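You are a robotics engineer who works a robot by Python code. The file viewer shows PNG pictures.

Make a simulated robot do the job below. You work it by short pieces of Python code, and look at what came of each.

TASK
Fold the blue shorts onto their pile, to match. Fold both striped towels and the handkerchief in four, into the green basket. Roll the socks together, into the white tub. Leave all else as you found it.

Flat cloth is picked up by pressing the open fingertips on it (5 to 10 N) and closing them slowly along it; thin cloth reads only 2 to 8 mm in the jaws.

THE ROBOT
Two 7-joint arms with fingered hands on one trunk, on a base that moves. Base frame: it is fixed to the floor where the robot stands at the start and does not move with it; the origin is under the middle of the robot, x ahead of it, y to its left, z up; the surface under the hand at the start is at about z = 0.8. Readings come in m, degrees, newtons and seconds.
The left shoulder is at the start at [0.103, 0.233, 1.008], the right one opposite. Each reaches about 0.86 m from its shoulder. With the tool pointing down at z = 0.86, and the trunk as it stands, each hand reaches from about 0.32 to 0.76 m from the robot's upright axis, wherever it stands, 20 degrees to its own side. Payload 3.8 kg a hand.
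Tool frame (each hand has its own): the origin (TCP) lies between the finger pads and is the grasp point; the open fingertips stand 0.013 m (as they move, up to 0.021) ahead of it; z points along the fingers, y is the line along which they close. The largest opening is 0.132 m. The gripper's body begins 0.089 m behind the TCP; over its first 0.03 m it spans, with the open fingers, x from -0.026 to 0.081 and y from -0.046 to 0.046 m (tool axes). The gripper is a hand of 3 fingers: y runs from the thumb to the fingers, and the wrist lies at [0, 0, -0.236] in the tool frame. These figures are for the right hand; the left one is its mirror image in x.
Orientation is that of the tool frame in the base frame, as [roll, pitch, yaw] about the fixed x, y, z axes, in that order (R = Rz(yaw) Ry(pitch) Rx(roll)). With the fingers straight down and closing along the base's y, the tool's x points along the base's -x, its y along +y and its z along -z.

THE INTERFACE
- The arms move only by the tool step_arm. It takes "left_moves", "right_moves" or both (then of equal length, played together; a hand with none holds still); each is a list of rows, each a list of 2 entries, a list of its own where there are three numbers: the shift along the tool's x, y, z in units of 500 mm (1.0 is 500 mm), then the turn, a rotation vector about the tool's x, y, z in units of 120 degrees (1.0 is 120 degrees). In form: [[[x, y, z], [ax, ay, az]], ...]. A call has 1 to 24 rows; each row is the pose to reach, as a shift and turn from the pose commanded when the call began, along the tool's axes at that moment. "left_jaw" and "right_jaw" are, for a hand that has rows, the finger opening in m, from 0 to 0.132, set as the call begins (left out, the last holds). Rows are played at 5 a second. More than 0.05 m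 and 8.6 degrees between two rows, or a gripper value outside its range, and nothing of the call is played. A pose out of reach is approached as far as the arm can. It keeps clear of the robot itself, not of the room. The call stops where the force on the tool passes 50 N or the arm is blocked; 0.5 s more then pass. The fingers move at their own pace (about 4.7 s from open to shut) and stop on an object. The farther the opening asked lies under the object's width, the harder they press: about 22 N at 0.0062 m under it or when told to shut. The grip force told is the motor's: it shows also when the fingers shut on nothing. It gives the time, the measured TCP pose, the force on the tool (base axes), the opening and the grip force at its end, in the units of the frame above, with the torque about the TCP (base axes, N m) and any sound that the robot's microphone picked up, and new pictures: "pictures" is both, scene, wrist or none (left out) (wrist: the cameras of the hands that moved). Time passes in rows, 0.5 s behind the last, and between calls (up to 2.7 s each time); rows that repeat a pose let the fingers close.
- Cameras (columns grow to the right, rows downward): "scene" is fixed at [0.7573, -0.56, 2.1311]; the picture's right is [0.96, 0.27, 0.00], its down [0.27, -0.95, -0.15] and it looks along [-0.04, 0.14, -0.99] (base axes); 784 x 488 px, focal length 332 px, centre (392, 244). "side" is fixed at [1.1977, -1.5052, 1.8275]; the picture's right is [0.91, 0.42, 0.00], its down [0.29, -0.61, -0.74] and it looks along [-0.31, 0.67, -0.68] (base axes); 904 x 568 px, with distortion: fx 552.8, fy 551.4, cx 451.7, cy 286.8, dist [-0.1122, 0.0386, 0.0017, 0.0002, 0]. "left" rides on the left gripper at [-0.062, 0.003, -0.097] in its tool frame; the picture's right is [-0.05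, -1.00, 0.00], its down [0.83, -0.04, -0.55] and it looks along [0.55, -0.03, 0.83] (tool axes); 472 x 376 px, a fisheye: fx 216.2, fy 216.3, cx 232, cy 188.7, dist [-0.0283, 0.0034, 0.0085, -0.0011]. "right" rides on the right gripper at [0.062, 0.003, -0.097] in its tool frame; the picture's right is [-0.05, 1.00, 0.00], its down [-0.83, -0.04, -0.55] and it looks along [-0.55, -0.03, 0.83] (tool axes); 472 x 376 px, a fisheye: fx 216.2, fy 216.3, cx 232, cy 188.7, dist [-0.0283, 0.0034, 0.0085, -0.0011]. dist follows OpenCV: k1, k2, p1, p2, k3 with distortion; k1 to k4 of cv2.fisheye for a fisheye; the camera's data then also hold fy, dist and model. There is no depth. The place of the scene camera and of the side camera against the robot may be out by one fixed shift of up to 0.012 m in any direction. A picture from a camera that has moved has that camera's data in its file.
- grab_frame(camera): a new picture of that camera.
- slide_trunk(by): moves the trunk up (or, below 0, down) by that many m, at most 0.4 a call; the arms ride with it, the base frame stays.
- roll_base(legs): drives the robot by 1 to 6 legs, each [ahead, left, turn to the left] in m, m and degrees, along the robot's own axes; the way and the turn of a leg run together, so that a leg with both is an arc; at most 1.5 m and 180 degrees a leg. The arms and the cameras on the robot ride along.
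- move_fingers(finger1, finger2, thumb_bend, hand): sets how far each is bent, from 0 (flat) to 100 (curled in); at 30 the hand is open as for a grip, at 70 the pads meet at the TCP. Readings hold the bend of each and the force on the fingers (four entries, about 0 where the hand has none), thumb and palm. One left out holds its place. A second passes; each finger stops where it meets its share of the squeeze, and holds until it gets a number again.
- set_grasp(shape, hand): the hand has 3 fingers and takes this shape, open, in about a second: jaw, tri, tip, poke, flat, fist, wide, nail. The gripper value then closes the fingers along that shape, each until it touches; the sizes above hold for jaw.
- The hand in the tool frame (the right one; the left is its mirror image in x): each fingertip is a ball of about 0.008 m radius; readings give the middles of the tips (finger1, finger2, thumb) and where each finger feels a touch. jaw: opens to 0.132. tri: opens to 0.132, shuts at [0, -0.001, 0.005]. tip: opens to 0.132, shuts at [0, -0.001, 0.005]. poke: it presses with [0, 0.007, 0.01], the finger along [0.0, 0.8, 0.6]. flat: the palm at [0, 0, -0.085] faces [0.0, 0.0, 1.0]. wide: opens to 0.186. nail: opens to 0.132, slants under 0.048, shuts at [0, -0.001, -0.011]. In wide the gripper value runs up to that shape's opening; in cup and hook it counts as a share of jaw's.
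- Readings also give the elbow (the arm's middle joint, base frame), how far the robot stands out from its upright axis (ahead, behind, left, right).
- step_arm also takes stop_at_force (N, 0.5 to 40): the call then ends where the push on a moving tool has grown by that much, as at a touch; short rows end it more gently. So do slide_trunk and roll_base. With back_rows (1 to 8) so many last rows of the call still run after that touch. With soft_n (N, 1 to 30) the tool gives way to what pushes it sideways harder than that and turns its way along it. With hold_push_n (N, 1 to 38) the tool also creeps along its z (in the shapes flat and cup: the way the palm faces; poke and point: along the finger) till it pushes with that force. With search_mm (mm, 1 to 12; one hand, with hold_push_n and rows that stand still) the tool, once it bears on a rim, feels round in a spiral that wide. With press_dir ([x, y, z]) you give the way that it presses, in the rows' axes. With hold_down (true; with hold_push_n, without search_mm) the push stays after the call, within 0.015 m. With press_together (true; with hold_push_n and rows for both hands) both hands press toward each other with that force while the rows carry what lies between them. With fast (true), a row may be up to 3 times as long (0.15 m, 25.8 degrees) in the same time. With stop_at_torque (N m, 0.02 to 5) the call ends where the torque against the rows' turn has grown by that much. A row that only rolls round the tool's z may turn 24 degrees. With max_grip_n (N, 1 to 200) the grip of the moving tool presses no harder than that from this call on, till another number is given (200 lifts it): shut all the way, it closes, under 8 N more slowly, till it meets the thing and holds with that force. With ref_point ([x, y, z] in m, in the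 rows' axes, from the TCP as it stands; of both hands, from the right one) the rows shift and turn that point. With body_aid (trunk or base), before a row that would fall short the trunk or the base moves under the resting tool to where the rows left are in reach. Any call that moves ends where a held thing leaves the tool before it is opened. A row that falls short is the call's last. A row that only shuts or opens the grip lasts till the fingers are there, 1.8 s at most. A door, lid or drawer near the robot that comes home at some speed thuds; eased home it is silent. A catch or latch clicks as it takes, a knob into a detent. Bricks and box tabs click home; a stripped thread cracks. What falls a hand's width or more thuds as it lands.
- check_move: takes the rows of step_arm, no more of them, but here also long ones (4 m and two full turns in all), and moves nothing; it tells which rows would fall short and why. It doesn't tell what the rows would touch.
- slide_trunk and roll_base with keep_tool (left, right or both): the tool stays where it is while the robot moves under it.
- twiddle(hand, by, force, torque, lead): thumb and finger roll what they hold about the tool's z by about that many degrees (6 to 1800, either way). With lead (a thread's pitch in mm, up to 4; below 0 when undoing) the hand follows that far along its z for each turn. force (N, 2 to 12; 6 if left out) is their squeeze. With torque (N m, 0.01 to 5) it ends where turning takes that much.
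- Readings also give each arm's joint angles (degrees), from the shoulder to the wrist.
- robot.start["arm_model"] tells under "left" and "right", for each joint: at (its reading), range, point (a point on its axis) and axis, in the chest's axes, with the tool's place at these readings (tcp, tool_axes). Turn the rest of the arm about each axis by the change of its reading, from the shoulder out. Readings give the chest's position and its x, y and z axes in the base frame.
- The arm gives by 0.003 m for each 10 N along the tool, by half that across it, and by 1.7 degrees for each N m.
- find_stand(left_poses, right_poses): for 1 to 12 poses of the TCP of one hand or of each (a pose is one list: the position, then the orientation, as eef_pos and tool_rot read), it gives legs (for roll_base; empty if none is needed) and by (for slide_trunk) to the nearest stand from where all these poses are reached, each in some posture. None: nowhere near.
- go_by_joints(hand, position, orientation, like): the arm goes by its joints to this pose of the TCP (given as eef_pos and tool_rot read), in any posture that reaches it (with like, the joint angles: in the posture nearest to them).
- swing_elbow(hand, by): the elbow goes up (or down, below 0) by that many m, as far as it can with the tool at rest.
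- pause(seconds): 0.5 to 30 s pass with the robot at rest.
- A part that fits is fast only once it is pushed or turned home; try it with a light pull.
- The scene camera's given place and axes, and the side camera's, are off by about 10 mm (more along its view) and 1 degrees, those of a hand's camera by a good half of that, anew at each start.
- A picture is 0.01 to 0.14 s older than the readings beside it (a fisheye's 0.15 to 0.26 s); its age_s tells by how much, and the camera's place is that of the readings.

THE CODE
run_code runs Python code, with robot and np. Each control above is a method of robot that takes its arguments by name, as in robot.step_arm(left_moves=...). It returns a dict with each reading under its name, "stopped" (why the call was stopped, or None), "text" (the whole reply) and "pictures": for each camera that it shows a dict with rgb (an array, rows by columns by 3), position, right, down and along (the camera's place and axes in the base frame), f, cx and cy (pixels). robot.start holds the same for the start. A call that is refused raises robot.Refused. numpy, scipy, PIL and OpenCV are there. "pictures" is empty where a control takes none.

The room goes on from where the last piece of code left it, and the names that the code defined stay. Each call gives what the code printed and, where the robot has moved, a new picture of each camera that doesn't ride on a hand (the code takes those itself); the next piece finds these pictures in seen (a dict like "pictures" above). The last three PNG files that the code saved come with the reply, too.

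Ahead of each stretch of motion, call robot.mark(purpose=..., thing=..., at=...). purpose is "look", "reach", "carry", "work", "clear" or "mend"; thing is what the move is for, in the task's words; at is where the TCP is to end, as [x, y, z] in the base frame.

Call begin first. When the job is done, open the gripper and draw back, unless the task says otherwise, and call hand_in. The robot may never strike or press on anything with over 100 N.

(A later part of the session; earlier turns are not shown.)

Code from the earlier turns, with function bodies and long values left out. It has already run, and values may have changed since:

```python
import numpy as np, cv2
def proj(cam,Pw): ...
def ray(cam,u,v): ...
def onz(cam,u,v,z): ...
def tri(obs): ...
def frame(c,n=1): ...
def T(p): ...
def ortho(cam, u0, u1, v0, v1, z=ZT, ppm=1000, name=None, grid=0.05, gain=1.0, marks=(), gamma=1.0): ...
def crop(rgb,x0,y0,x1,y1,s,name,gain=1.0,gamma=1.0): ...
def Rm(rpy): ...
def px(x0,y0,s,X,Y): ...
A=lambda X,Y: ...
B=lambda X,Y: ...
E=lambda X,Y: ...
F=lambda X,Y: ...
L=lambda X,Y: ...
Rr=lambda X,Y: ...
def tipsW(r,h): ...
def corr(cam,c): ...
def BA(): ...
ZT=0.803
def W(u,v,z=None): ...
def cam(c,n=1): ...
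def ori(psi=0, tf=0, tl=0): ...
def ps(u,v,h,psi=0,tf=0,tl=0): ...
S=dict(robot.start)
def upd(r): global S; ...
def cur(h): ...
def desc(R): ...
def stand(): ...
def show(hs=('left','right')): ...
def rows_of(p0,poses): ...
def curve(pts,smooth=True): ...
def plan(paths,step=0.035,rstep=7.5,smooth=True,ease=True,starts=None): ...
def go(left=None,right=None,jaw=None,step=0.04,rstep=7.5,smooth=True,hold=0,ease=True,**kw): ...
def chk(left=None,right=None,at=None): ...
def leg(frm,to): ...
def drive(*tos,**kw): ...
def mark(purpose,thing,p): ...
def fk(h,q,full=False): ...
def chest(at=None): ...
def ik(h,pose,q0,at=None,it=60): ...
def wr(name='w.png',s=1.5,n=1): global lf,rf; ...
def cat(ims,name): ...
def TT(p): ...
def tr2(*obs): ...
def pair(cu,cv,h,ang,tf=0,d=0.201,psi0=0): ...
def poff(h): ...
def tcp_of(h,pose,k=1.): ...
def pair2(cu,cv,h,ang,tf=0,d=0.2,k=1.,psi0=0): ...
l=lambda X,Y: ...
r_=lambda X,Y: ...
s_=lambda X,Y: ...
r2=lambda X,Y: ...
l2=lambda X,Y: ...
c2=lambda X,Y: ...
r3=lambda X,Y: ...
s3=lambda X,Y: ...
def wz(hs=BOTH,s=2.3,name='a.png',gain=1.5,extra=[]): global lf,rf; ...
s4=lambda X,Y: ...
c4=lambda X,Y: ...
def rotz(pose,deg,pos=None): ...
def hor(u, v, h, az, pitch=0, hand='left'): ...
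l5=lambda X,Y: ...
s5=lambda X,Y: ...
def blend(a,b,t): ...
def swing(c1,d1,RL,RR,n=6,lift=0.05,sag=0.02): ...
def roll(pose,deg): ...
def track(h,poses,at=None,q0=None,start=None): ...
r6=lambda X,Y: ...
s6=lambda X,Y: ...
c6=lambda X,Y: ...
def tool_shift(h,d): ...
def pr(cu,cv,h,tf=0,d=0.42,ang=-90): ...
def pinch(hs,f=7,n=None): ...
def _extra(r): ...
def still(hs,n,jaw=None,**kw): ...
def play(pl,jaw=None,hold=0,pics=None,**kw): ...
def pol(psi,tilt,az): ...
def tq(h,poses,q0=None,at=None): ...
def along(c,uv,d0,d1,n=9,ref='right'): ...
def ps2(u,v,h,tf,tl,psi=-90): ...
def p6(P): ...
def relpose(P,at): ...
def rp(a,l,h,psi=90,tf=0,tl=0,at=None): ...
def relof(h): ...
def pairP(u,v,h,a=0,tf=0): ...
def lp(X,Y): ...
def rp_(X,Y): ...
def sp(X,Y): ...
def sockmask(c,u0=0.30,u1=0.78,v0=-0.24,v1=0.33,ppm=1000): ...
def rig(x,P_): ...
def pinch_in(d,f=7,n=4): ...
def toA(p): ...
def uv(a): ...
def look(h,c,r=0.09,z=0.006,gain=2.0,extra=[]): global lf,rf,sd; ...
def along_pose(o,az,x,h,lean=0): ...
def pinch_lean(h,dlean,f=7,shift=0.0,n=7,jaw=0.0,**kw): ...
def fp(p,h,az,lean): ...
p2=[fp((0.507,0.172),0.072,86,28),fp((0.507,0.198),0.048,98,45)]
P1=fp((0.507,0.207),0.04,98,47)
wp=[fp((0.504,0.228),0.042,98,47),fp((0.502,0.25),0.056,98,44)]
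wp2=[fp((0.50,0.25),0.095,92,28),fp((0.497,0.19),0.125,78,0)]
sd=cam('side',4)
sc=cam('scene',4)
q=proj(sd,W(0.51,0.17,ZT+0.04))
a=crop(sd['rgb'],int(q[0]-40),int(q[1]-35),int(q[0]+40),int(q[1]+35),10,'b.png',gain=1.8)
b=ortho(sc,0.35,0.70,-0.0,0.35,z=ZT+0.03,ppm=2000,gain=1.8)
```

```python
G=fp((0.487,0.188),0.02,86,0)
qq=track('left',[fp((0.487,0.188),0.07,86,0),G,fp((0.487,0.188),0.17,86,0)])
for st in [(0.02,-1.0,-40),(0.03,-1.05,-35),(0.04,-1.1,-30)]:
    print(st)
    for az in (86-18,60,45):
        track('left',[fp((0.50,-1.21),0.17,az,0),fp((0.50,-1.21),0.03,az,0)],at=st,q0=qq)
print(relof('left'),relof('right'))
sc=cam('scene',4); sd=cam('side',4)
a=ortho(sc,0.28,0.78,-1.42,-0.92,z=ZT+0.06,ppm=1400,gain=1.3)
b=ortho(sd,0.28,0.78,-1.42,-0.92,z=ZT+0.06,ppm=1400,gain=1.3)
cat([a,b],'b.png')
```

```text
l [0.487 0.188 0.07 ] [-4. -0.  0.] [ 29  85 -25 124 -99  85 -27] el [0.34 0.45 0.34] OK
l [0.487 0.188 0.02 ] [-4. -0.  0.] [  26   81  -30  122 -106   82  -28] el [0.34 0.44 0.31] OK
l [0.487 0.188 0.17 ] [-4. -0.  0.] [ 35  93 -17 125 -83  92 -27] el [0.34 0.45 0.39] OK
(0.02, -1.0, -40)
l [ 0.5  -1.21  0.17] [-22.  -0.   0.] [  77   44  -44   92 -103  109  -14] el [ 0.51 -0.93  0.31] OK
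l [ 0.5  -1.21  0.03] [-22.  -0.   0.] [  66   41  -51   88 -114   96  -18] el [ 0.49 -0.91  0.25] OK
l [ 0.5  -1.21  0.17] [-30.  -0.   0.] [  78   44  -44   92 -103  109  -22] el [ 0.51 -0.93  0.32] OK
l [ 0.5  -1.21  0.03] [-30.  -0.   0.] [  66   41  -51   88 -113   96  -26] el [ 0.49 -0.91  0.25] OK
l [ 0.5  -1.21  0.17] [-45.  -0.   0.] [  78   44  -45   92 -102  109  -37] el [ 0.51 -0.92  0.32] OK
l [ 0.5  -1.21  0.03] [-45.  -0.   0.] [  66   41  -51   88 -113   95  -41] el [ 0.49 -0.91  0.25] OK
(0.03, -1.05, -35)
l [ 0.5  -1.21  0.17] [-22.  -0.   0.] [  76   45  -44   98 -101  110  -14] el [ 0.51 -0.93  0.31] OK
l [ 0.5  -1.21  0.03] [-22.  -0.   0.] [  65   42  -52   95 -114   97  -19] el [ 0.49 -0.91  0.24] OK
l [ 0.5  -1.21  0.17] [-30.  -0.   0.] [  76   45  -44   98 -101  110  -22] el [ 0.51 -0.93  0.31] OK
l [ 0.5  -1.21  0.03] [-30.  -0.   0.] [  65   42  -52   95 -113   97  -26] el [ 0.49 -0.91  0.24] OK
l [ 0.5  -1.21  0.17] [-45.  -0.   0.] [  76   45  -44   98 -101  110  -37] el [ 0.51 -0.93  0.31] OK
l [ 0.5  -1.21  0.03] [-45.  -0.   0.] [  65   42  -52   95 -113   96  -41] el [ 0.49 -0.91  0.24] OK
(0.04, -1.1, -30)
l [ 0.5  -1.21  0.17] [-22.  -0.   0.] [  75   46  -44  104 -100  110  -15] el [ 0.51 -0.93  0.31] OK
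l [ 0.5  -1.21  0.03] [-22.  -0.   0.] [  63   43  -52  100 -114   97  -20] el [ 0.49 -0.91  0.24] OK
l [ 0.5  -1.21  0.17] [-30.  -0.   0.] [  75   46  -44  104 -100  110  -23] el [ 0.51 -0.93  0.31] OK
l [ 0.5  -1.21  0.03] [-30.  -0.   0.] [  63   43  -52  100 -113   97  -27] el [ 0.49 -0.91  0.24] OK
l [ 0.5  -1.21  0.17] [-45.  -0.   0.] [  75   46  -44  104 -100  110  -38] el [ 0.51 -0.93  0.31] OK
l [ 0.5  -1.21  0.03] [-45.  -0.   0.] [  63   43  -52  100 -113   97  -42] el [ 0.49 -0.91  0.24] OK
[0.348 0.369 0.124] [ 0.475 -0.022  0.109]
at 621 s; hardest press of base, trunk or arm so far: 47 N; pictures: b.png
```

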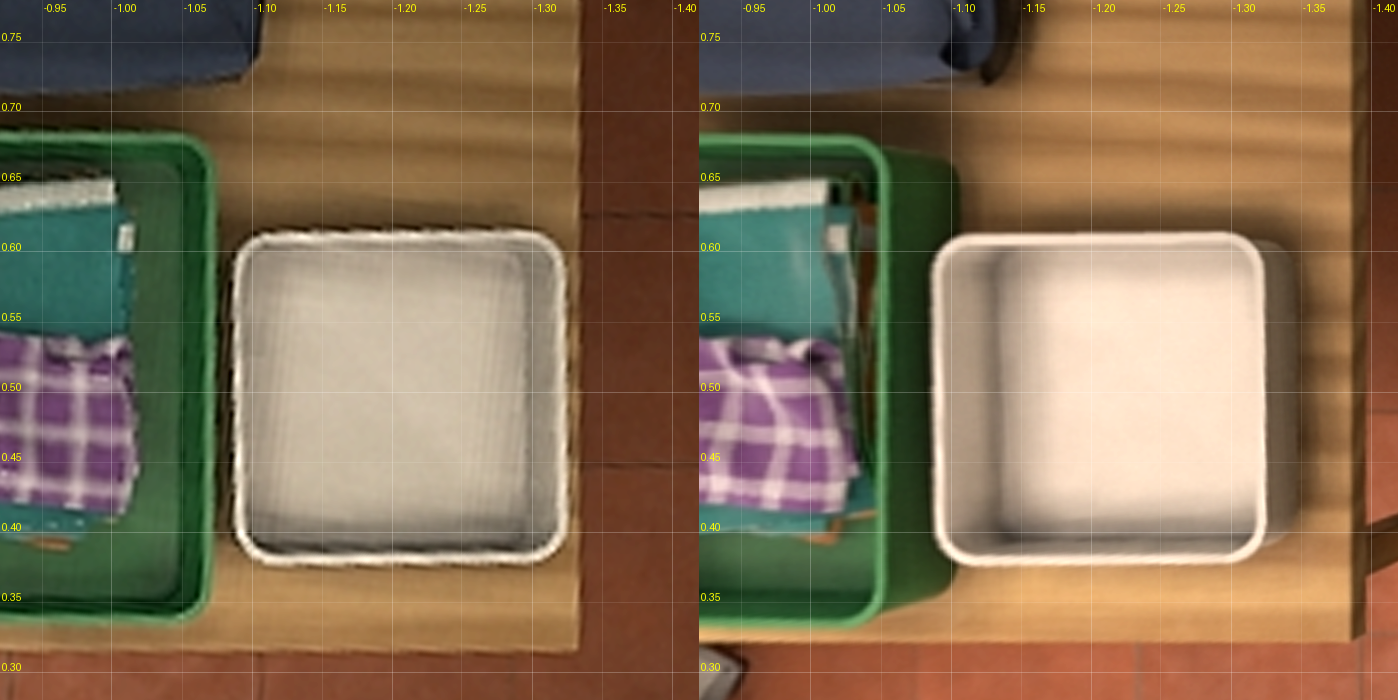

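```python
G=fp((0.487,0.188),0.026,86,0)
mark('reach','rolled socks',G)
go(left=[fp((0.487,0.188),0.07,86,0),G],step=0.025,jaw=0.105)
show(['left']); print([TT(t).round(3) for t in tipsW(S,'left')])
look('left',(0.49,0.188),r=0.11,z=0.02)
```

```text
L [0.4863 0.188  0.0258] [-4.2 -0.2 -0.1] F [-0.7  0.5 -0.4] w 0.1013 g 0.1 q [  26   81  -29  122 -105   82  -28]
t 622.3 stand [  0.038  -0.026 -21.55 ] stopped None
[array([0.502, 0.243, 0.019]), array([0.479, 0.245, 0.02 ]), array([0.482, 0.13 , 0.021])]
at 622 s; hardest press of base, trunk or arm so far: 47 N; pictures: scene, side, a.png
```

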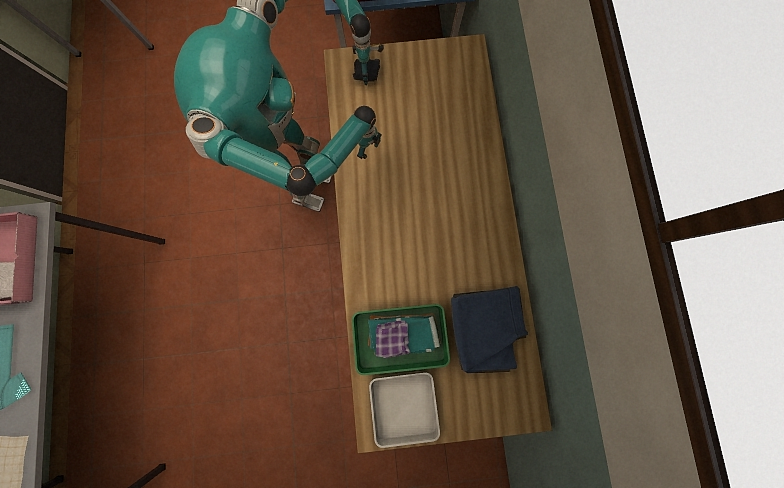

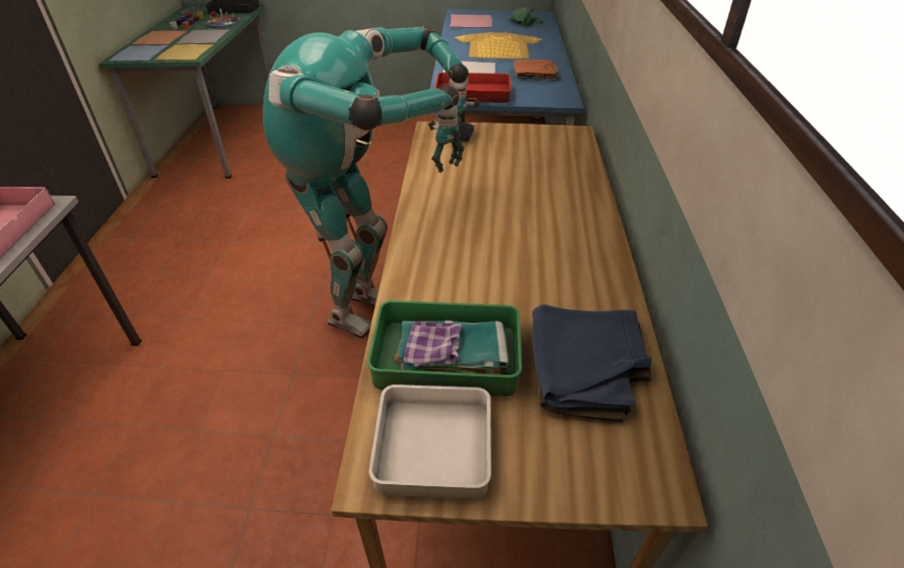

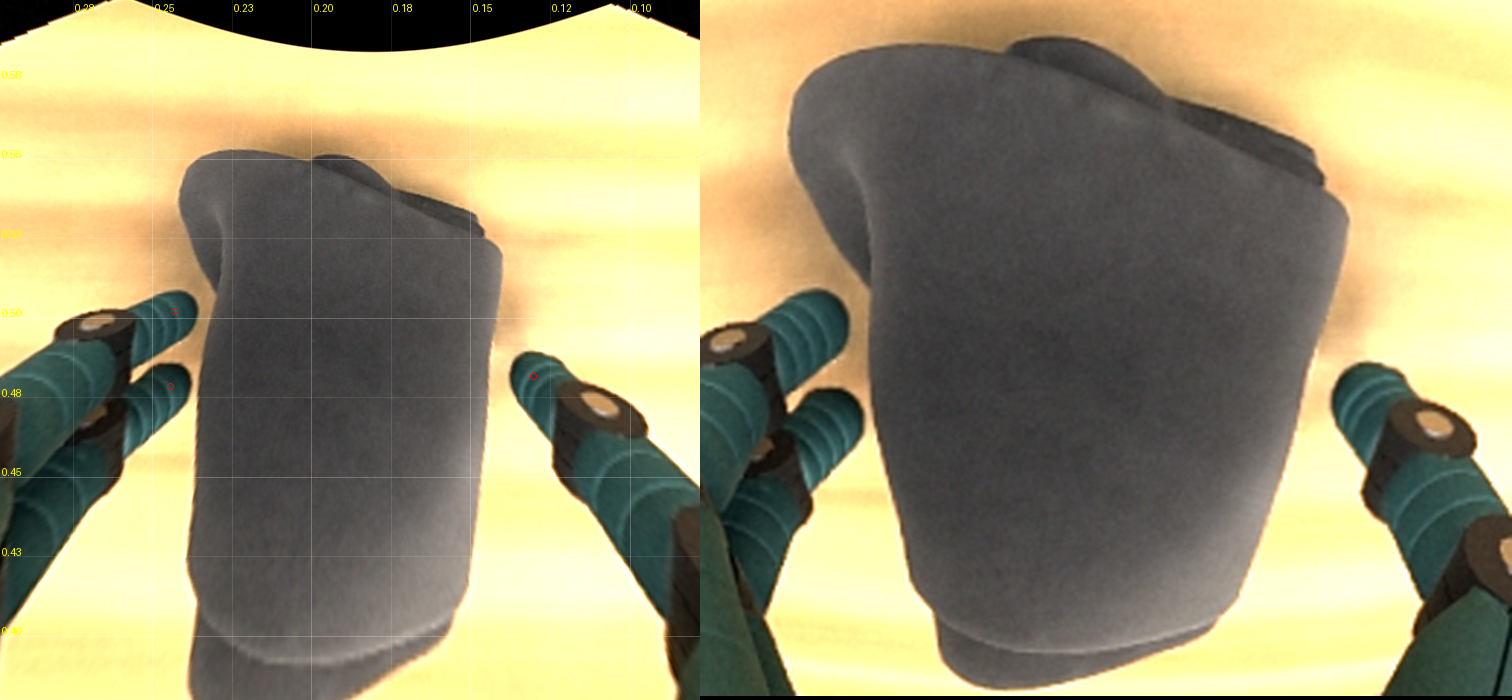

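```python
go(left=[fp((0.487,0.188),0.0165,86,0)],step=0.02)
show(['left'])
still(['left'],14,jaw=0.03,hold_push_n=2.5)
show(['left']); print([TT(t).round(3) for t in tipsW(S,'left')]); print(S['text'][:1500])
look('left',(0.49,0.188),r=0.11,z=0.02)
sd=cam('side',4); sc=cam('scene',4)
q=proj(sd,W(0.51,0.17,ZT+0.04))
a=crop(sd['rgb'],int(q[0]-40),int(q[1]-35),int(q[0]+40),int(q[1]+35),10,'b.png',gain=1.8)
b=ortho(sc,0.35,0.70,-0.0,0.35,z=ZT+0.03,ppm=2000,gain=1.8)
cat([a,b],'b.png')
```

```text
L [0.4877 0.1876 0.0171] [-3.7 -0.1 -0.1] F [-0.8  0.5 -0.5] w 0.103 g 0.0 q [  26   80  -30  121 -106   82  -28]
t 623.2 stand [  0.038  -0.026 -21.55 ] stopped None
L [0.4877 0.1877 0.0116] [-3.7  0.   0. ] F [-0.7  0.9  2.3] w 0.0218 g 1.3 q [  26   80  -30  121 -107   81  -28]
t 628.1 stand [  0.038  -0.026 -21.55 ] stopped None
[array([0.5  , 0.202, 0.006]), array([0.476, 0.202, 0.007]), array([0.486, 0.164, 0.008])]
clock: 628.1
left_eef_pos: [0.3847, 0.3537, 0.8146]
left_tool_rot: [180.0, 0.0, -162.2]
left_force: [-1.0, 0.6, 2.3]
left_mean force: [-0.87, 0.64, 2.73]
left_torque: [-0.01, -0.15, 0.02]
left_gripper_width: 0.0218
left_finger_force: 1.3
left_shape: jaw
left_bend: [66.0, 67.0, 61.0]
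left_finger forces: [1.4, 0.5, 0.0, 0.1, 0.1, 0.1]
left_fingertips: [[-0.0111, 0.0155, 0.0059], [0.0126, 0.0132, 0.005], [-0.0001, -0.0235, 0.0037]]
left_touch: [[-0.0115, 0.0137, 0.0139], [0.0122, 0.0115, 0.0138], -]
left_joint angles: [26.1, 79.6, -30.3, 120.7, -107.0, 81.4, -28.4]
left_elbow: [0.154, 0.537, 1.1039]
right_eef_pos: [0.5189, -0.0323, 0.9123]
right_tool_rot: [179.9, -0.1, 161.7]
right_force: [0.3, -0.2, -0.1]
right_mean force: [0.41, -0.22, -0.05]
right_torque: [0.05, 0.04, 0.0]
right_gripper_width: 0.0469
right_finger_force: 0.0
right_shape: jaw
right_bend: [56.0, 56.0, 56.0]
right_finger forces: [0.0, 0.1, 0.0, 0.1, 0.0, 0.0]
right_fingertips: [[0.0112, 0.0312, 0.0041], [-0.0118, 0.0312, 0.0052], [-0.0004, -0.0324, 0.0043]]
right_joint angles: [97.5, 35.2, -80.8, 87.6, 91.9, -81.9, 0.4]
right_elbow: [0.4008, -0.304, 1.189]
left joints allow a turn about the tool's z of: [140.0, -210.0]
trunk travel left (down, up): [-0.467, 0.014]
robot x, y, heading: [0.0445, -0.0103, 0.0]
stands out: [0.52, 0.28, 0.62, 0.36]
chest position: [0.0391, -0.0115, 1.1713]
chest axes: [[0.9813, -0.0043, -0.1924], [0.0044, 1.0, 0.0001], [0.1924, -0.0009, 0.9813]]
hardest press of base, trunk or arm so
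at 628 s; hardest press of base, trunk or arm so far: 47 N; pictures: scene, side, a.png, b.png
```

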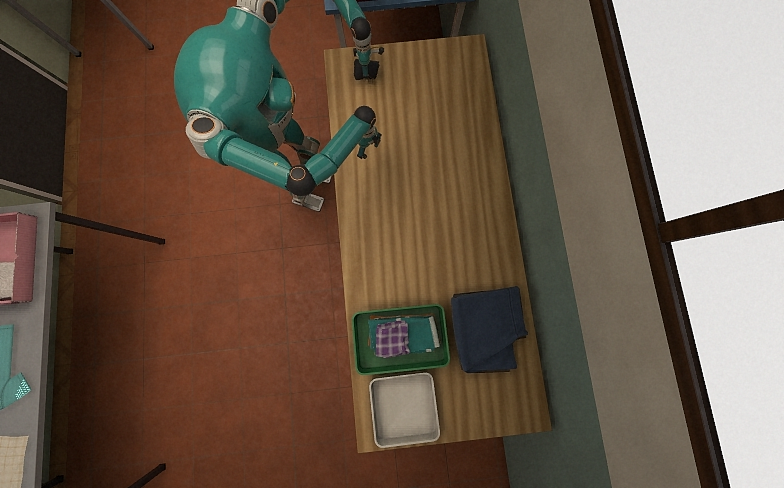

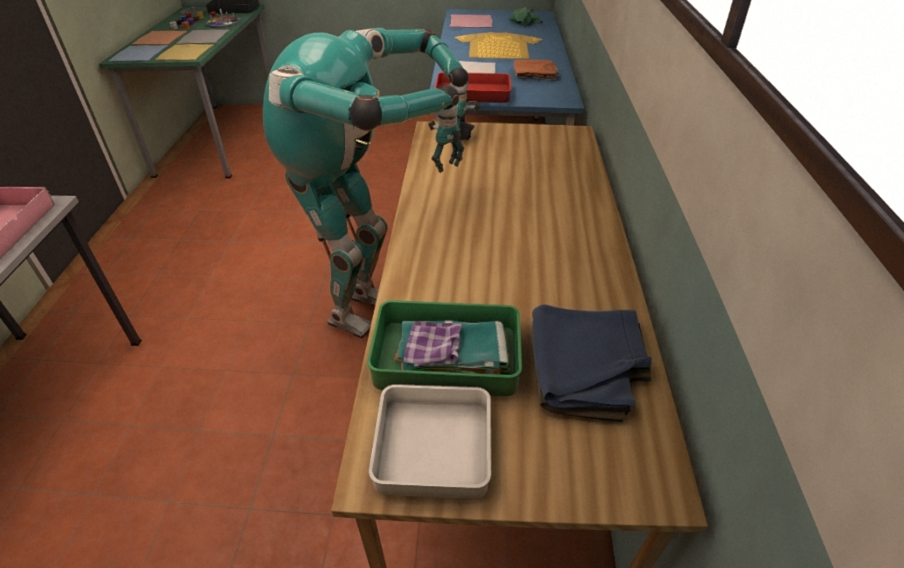

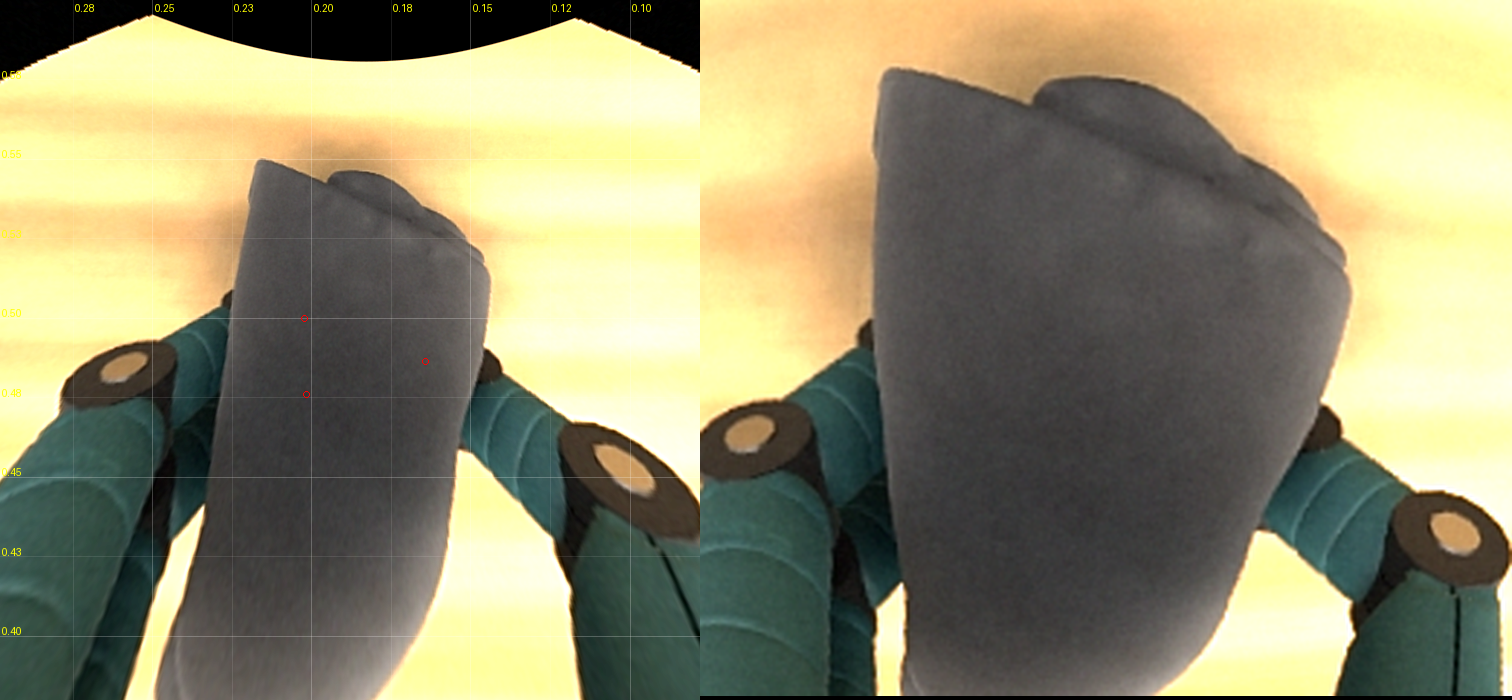

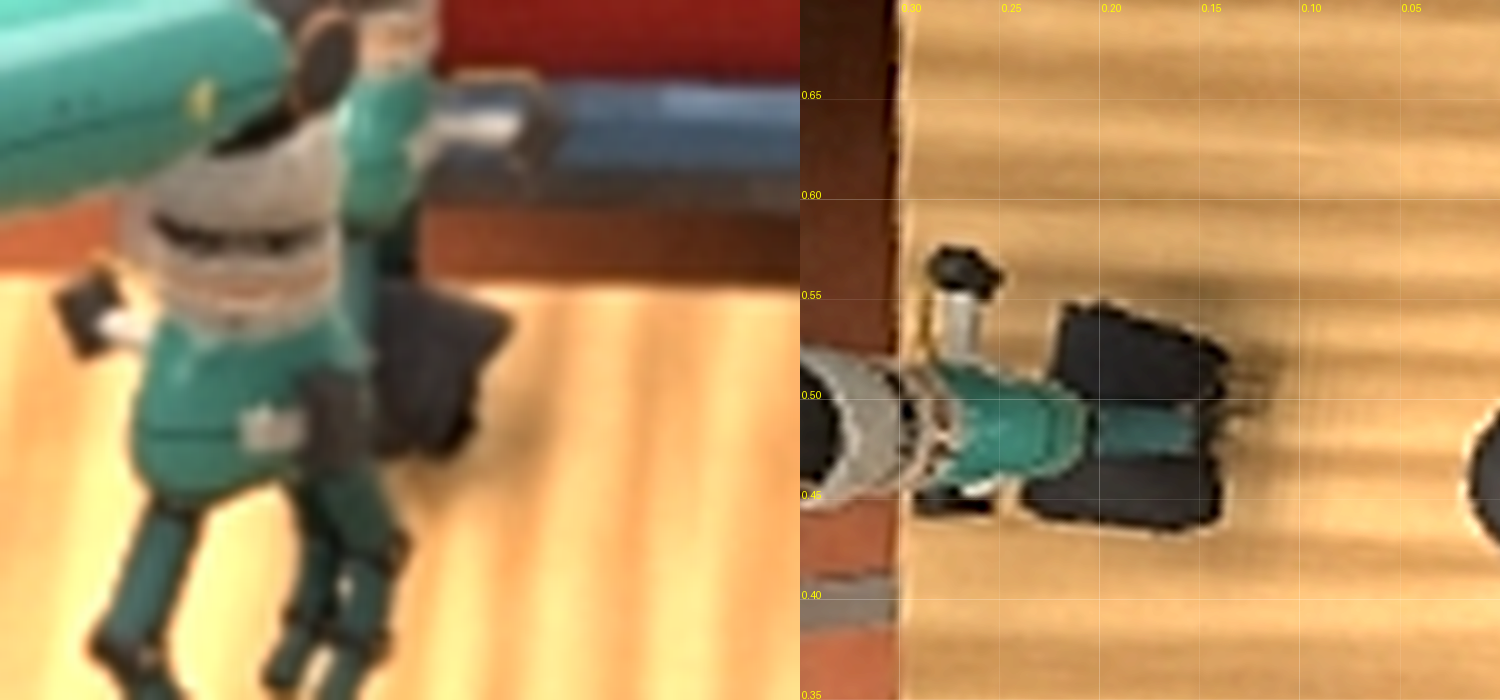

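```python
ST=(0.03,-1.05,-35)
Ltub=fp((0.497,-1.206),0.175,90,0)
Lc=relpose(Ltub,ST); print(TT(Lc[0]),desc(Lc[1]))
Lpath=[fp((0.487,0.188),0.09,86,0),fp((0.50,0.10),0.155,92,0),Lc]
track('left',Lpath)
print(relof('right'),desc(cur('right')[1]))
Rrest=rp(0.40,-0.25,0.19,psi=-18)
Rpath=[rp(0.465,-0.07,0.14,psi=-18),rp(0.43,-0.18,0.175,psi=-18),Rrest]
track('right',Rpath)
chk(left=Lpath,right=Rpath)
```

```text
[ 0.52808281 -0.06902419  0.175     ] [13.4 -0.   0. ]
l [0.487 0.188 0.09 ] [-4. -0.  0.] [ 29  87 -23 125 -95  86 -27] el [0.34 0.45 0.35] OK
l [0.5   0.1   0.155] [ 2. -0.  0.] [ 53  72 -29 122 -93 104 -10] el [0.41 0.38 0.32] OK
l [ 0.528 -0.069  0.175] [13.4 -0.   0. ] [  76   45  -43   99 -101  111    9] el [0.48 0.21 0.31] OK
[ 0.474 -0.022  0.109] [-39.9  -0.    0.1]
r [ 0.444 -0.262  0.14 ] [-39.6  -0.    0. ] [ 98  45 -79  96  94 -84  -1] el [ 0.23 -0.47  0.41] OK
r [ 0.371 -0.351  0.175] [-39.6  -0.    0. ] [ 96  65 -76 112  98 -85  -6] el [ 0.14 -0.54  0.43] OK
r [ 0.318 -0.405  0.19 ] [-39.6  -0.    0. ] [ 94  80 -75 119 101 -85 -12] el [ 0.07 -0.57  0.45] OK
every row is in reach
left fingertips at the last pose, as now bent (base frame): [[0.516, 0.148, 0.972], [0.498, 0.133, 0.972], [0.529, 0.11, 0.973]]
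right fingertips at the last pose, as now bent (base frame): [[0.443, -0.227, 0.987], [0.466, -0.235, 0.987], [0.435, -0.291, 0.988]]
at 628 s; hardest press of base, trunk or arm so far: 47 N; pictures: scene, side
```

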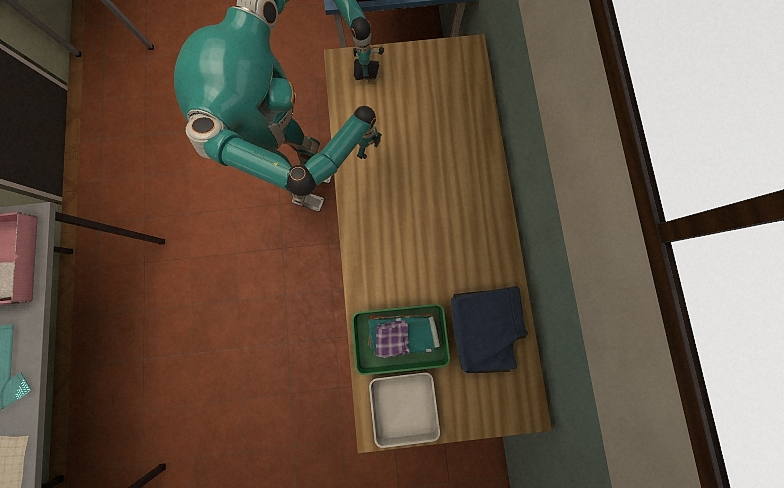

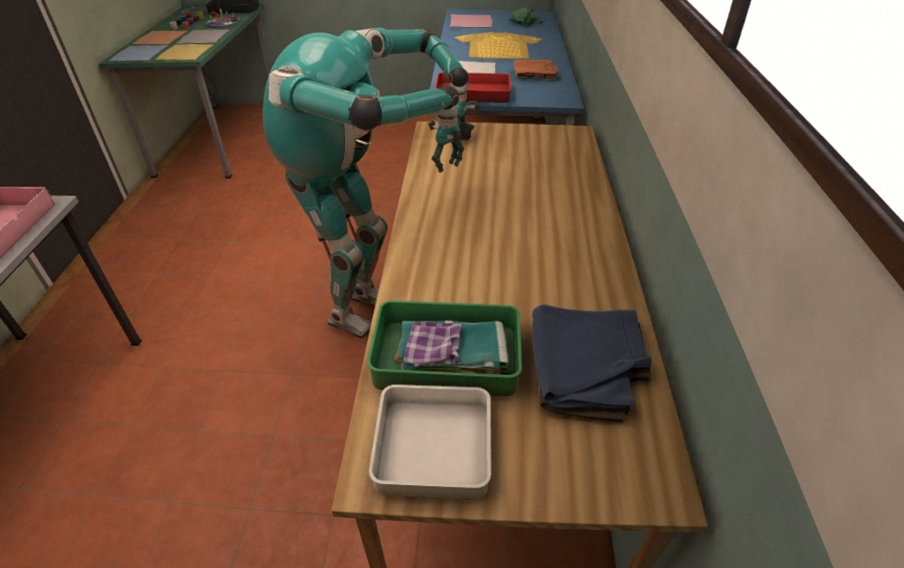

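```python
mark('carry','rolled socks into the white tub',fp((0.497,-1.206),0.03,90,0))
go(left=[fp((0.487,0.188),0.03,86,0),fp((0.487,0.188),0.055,86,0),fp((0.488,0.18),0.085,86,0)],right=Rpath,step=0.035,jaw={'left':0.02})
show()
look('left',(0.49,0.18),r=0.11,z=0.09)
sd=cam('side',6); sc=cam('scene',4)
q=proj(sd,W(0.49,0.18,ZT+0.07))
a=crop(sd['rgb'],int(q[0]-40),int(q[1]-35),int(q[0]+40),int(q[1]+35),10,'b.png',gain=1.8)
b=ortho(sc,0.35,0.70,-0.0,0.35,z=ZT+0.09,ppm=2000,gain=1.8)
cat([a,b],'b.png')
```

```text
L [0.488  0.1808 0.0843] [-4.2 -0.1  0. ] F [-0.6  0.4 -0.8] w 0.0167 g 0.3 q [ 31  85 -25 125 -97  87 -27]
R [ 0.318  -0.4054  0.1895] [-39.2   0.2   0.1] F [ 0.3 -0.6 -0.3] w 0.0469 g 0.1 q [ 95  80 -75 119 101 -85 -12]
t 630.4 stand [  0.038  -0.026 -21.45 ] stopped None
at 631 s; hardest press of base, trunk or arm so far: 47 N; pictures: scene, side, a.png, b.png
```

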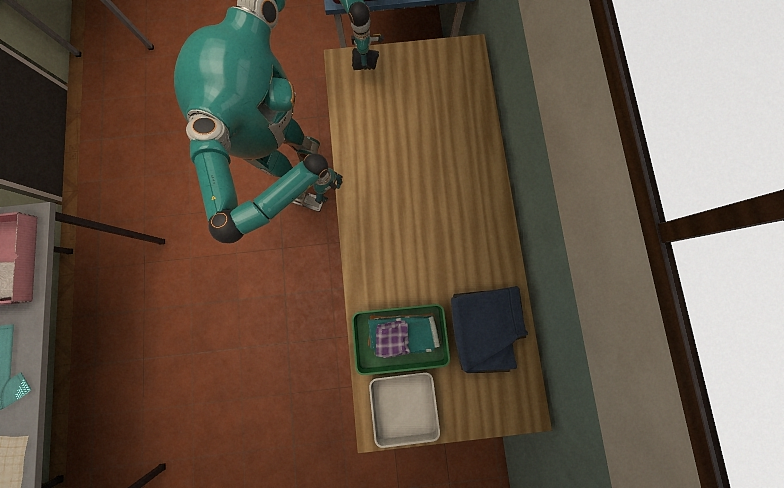

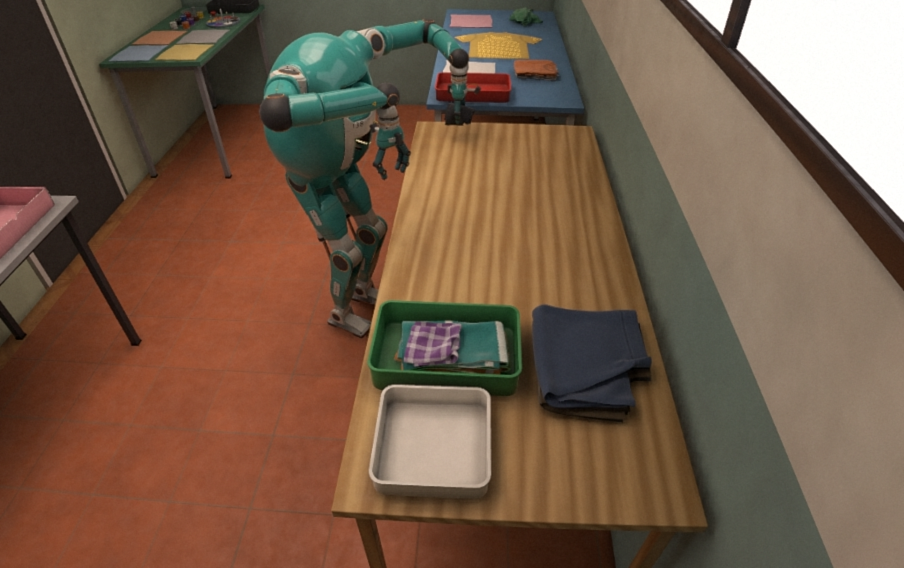

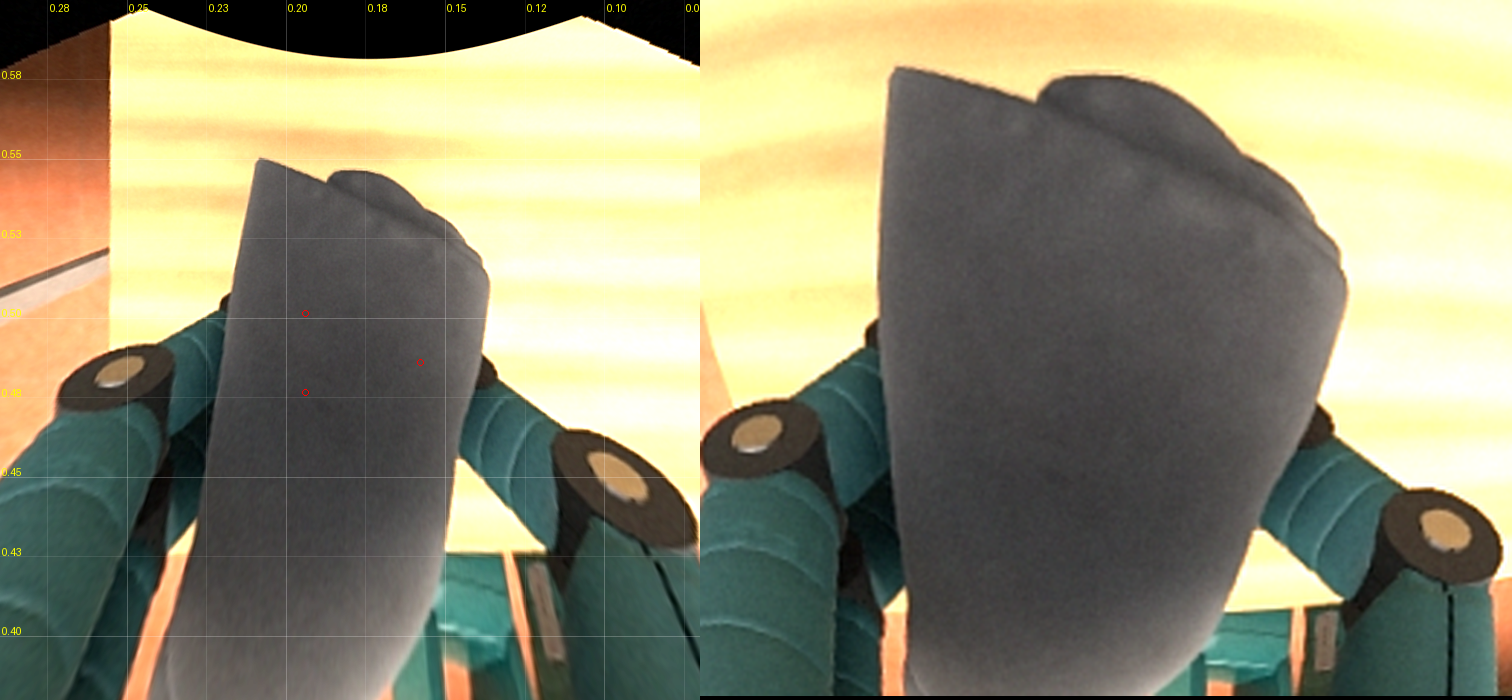

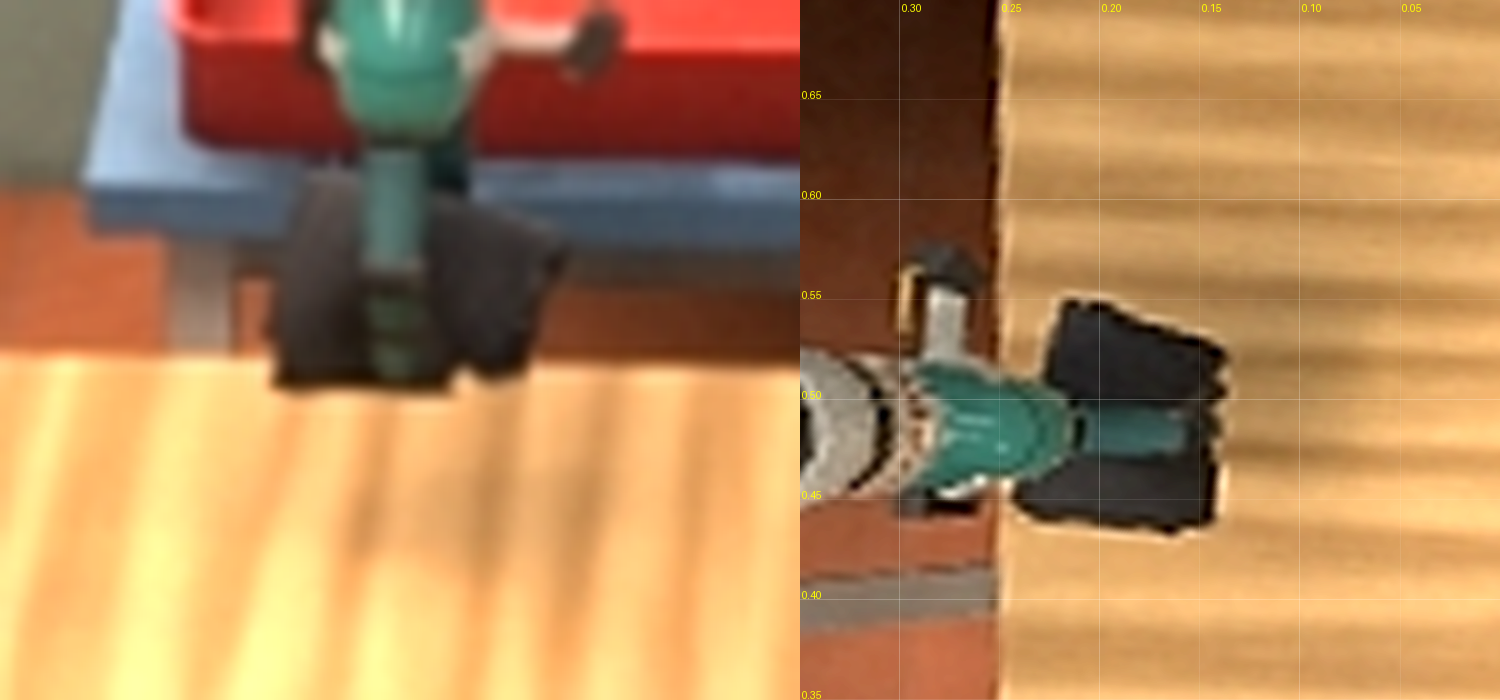

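```python
Lc=relpose(Ltub,ST)
go(left=[fp((0.50,0.10),0.15,92,0),Lc],step=0.035)
show(['left'])
drive(ST)
show()
look('left',(0.497,-1.206),r=0.16,z=0.06,gain=1.2)
sd=cam('side',6); sc=cam('scene',4)
q=proj(sd,W(0.497,-1.206,ZT+0.1))
a=crop(sd['rgb'],int(q[0]-110),int(q[1]-100),int(q[0]+110),int(q[1]+100),3.5,'b.png',gain=1.5)
b=ortho(sc,0.28,0.78,-1.42,-0.92,z=ZT+0.06,ppm=1400,gain=1.3)
cat([a,b],'b.png')
```

```text
L [ 0.5275 -0.0692  0.1756] [13.4  0.3 -0.1] F [-0.7  0.5 -0.8] w 0.0167 g 0.5 q [ 85  52 -58 100 -92  99  10]
t 633.1 stand [  0.038  -0.026 -21.55 ] stopped None
L [ 0.4867 -1.2059  0.1757] [-0.7  0.3 -0.2] F [-0.8  0.5 -0.7] w 0.0167 g 0.2 q [ 85  52 -58 100 -92  99  10]
R [ 0.2016 -1.4816  0.1894] [-53.5   0.2   0.1] F [ 0.2 -0.6 -0.1] w 0.0469 g 0.1 q [ 95  80 -75 119 100 -85 -12]
t 660.9 stand [ 2.100e-02 -1.050e+00 -3.595e+01] stopped None
at 661 s; hardest press of base, trunk or arm so far: 47 N; pictures: scene, side, a.png, b.png
```

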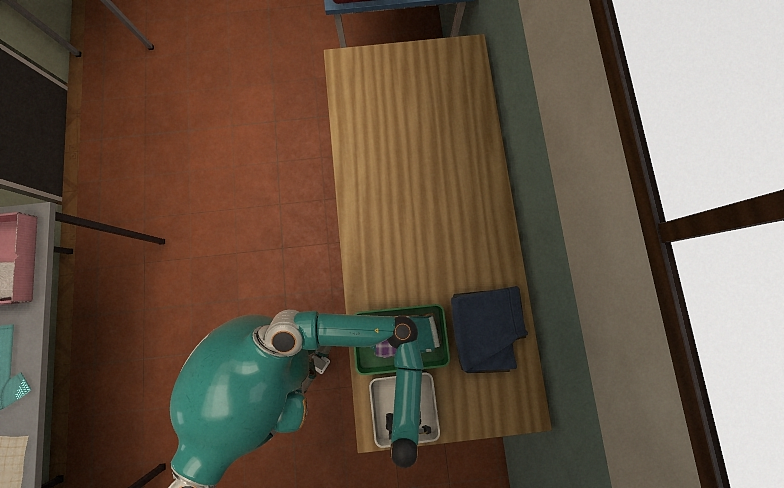

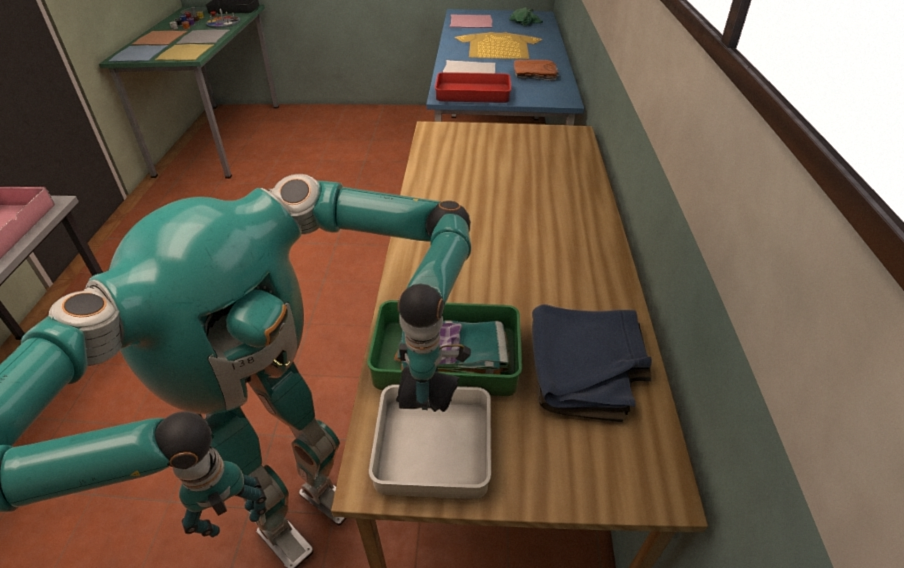

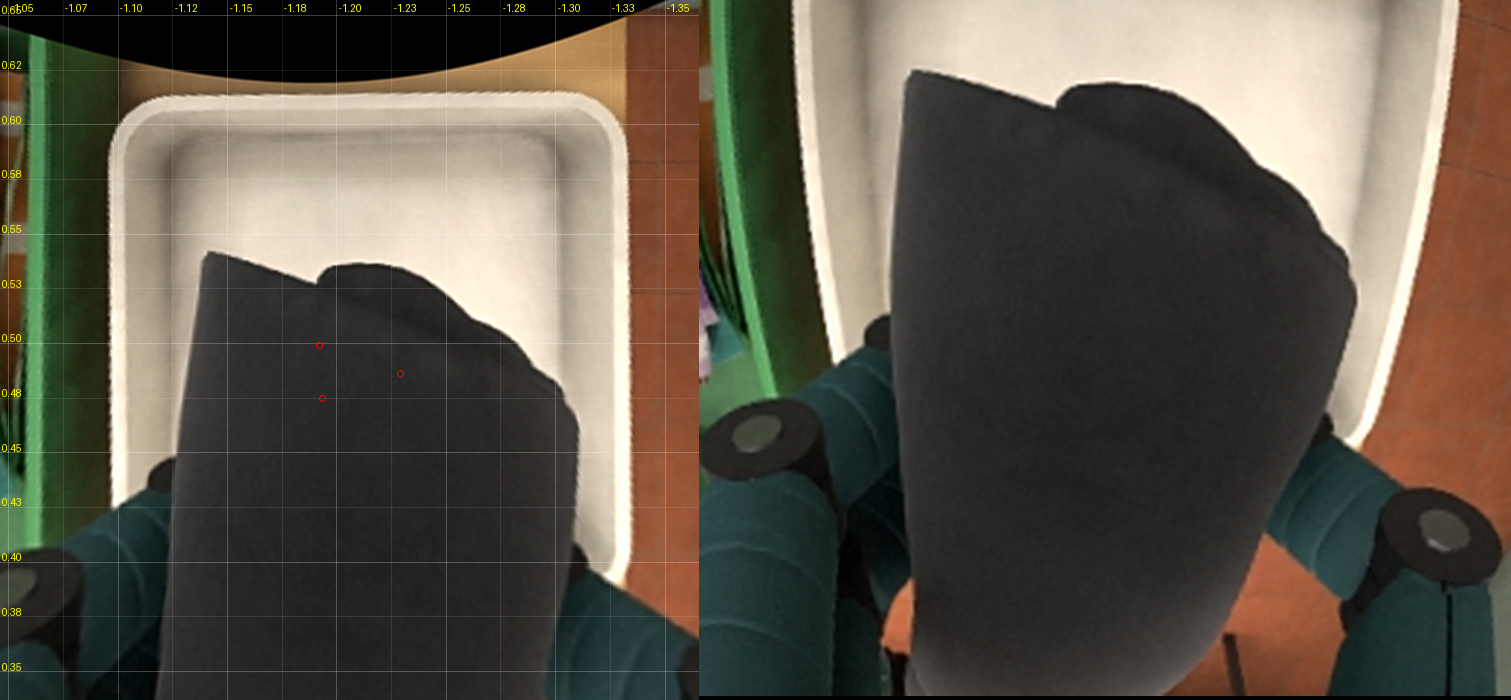

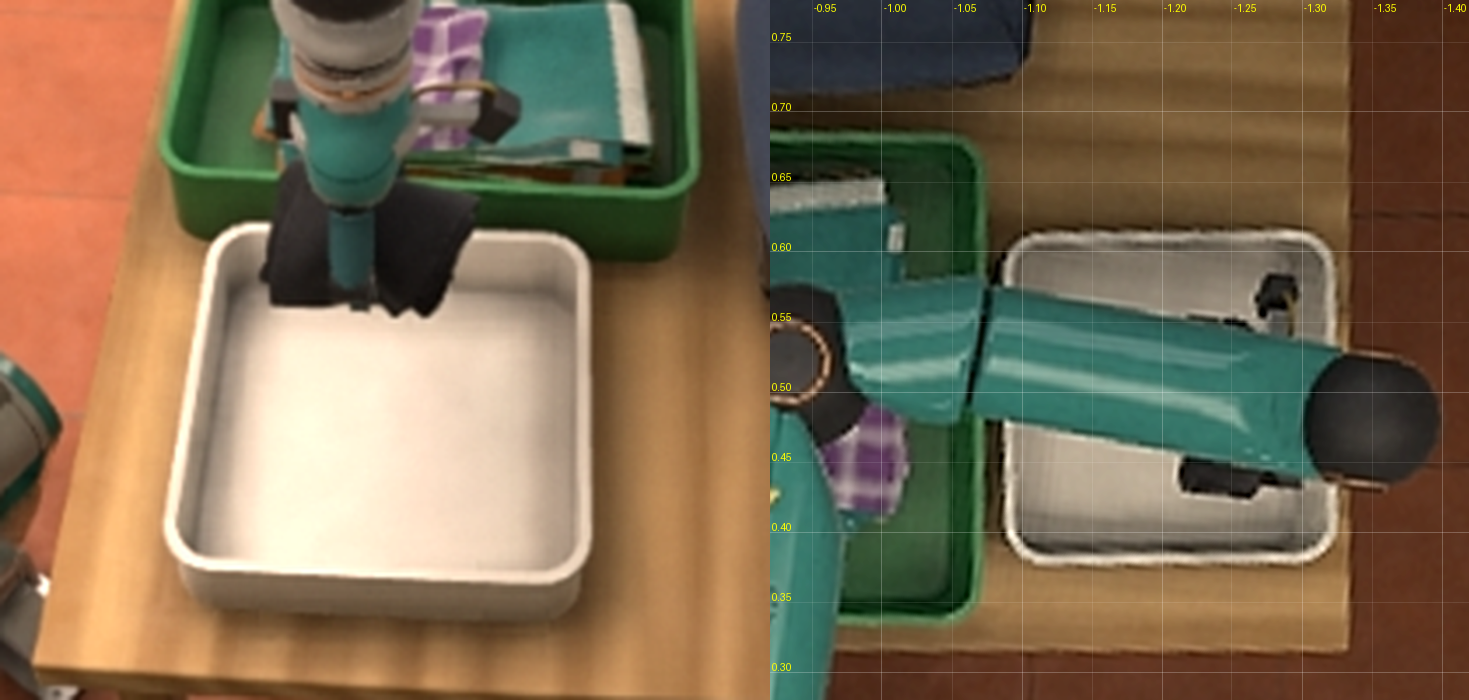

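```python
print('elbow',TT(np.array(S['left_elbow'])).round(3))
tgt=lambda h: fp((0.495,-1.213),h,90,0)
mark('carry','rolled socks into the white tub',tgt(0.02))
go(left=[tgt(0.11),tgt(0.036)],step=0.03)
show(['left']); print('elbow',TT(np.array(S['left_elbow'])).round(3))
try:
    go(left=[tgt(0.012)],step=0.004,ease=False,stop_at_force=2.0)
except RuntimeError as e: print(e)
show(['left']); print('elbow',TT(np.array(S['left_elbow'])).round(3))
look('left',(0.497,-1.21),r=0.14,z=0.03,gain=1.4)
sd=cam('side',6)
q=proj(sd,W(0.497,-1.206,ZT+0.05))
a=crop(sd['rgb'],int(q[0]-80),int(q[1]-75),int(q[0]+80),int(q[1]+75),5,'b.png',gain=1.5)
```

```text
elbow [ 0.512 -0.911  0.363]
L [ 0.4957 -1.2127  0.0356] [-0.1  0.1 -0. ] F [-0.7  0.6 -0.5] w 0.0167 g 0.8 q [  74   46  -65   94 -104   87    7]
t 662.5 stand [ 2.100e-02 -1.050e+00 -3.585e+01] stopped None
elbow [ 0.502 -0.915  0.294]
stopped in row 6 (left hand): the force on the tool changed by as much as was asked; the commanded pose now lies on the row's line, as far along as the tool got
STOPPED: stopped in row 6 (left hand): the force on the tool changed by as much as was asked; the commanded pose now lies on the row's line, as far along as the tool got
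L [ 0.4949 -1.2133  0.0158] [-0.1  0.1 -0. ] F [-0.6  0.7  0.9] w 0.0167 g 0.5 q [  73   46  -66   92 -106   85    6]
t 664.6 stand [ 2.100e-02 -1.050e+00 -3.585e+01] stopped stopped in row 6 (left hand): the force on the tool changed by as much as was asked; the commanded pose now lies on the row's line, as far along as the tool got
elbow [ 0.499 -0.916  0.284]
at 665 s; hardest press of base, trunk or arm so far: 47 N; pictures: scene, side, a.png, b.png
```

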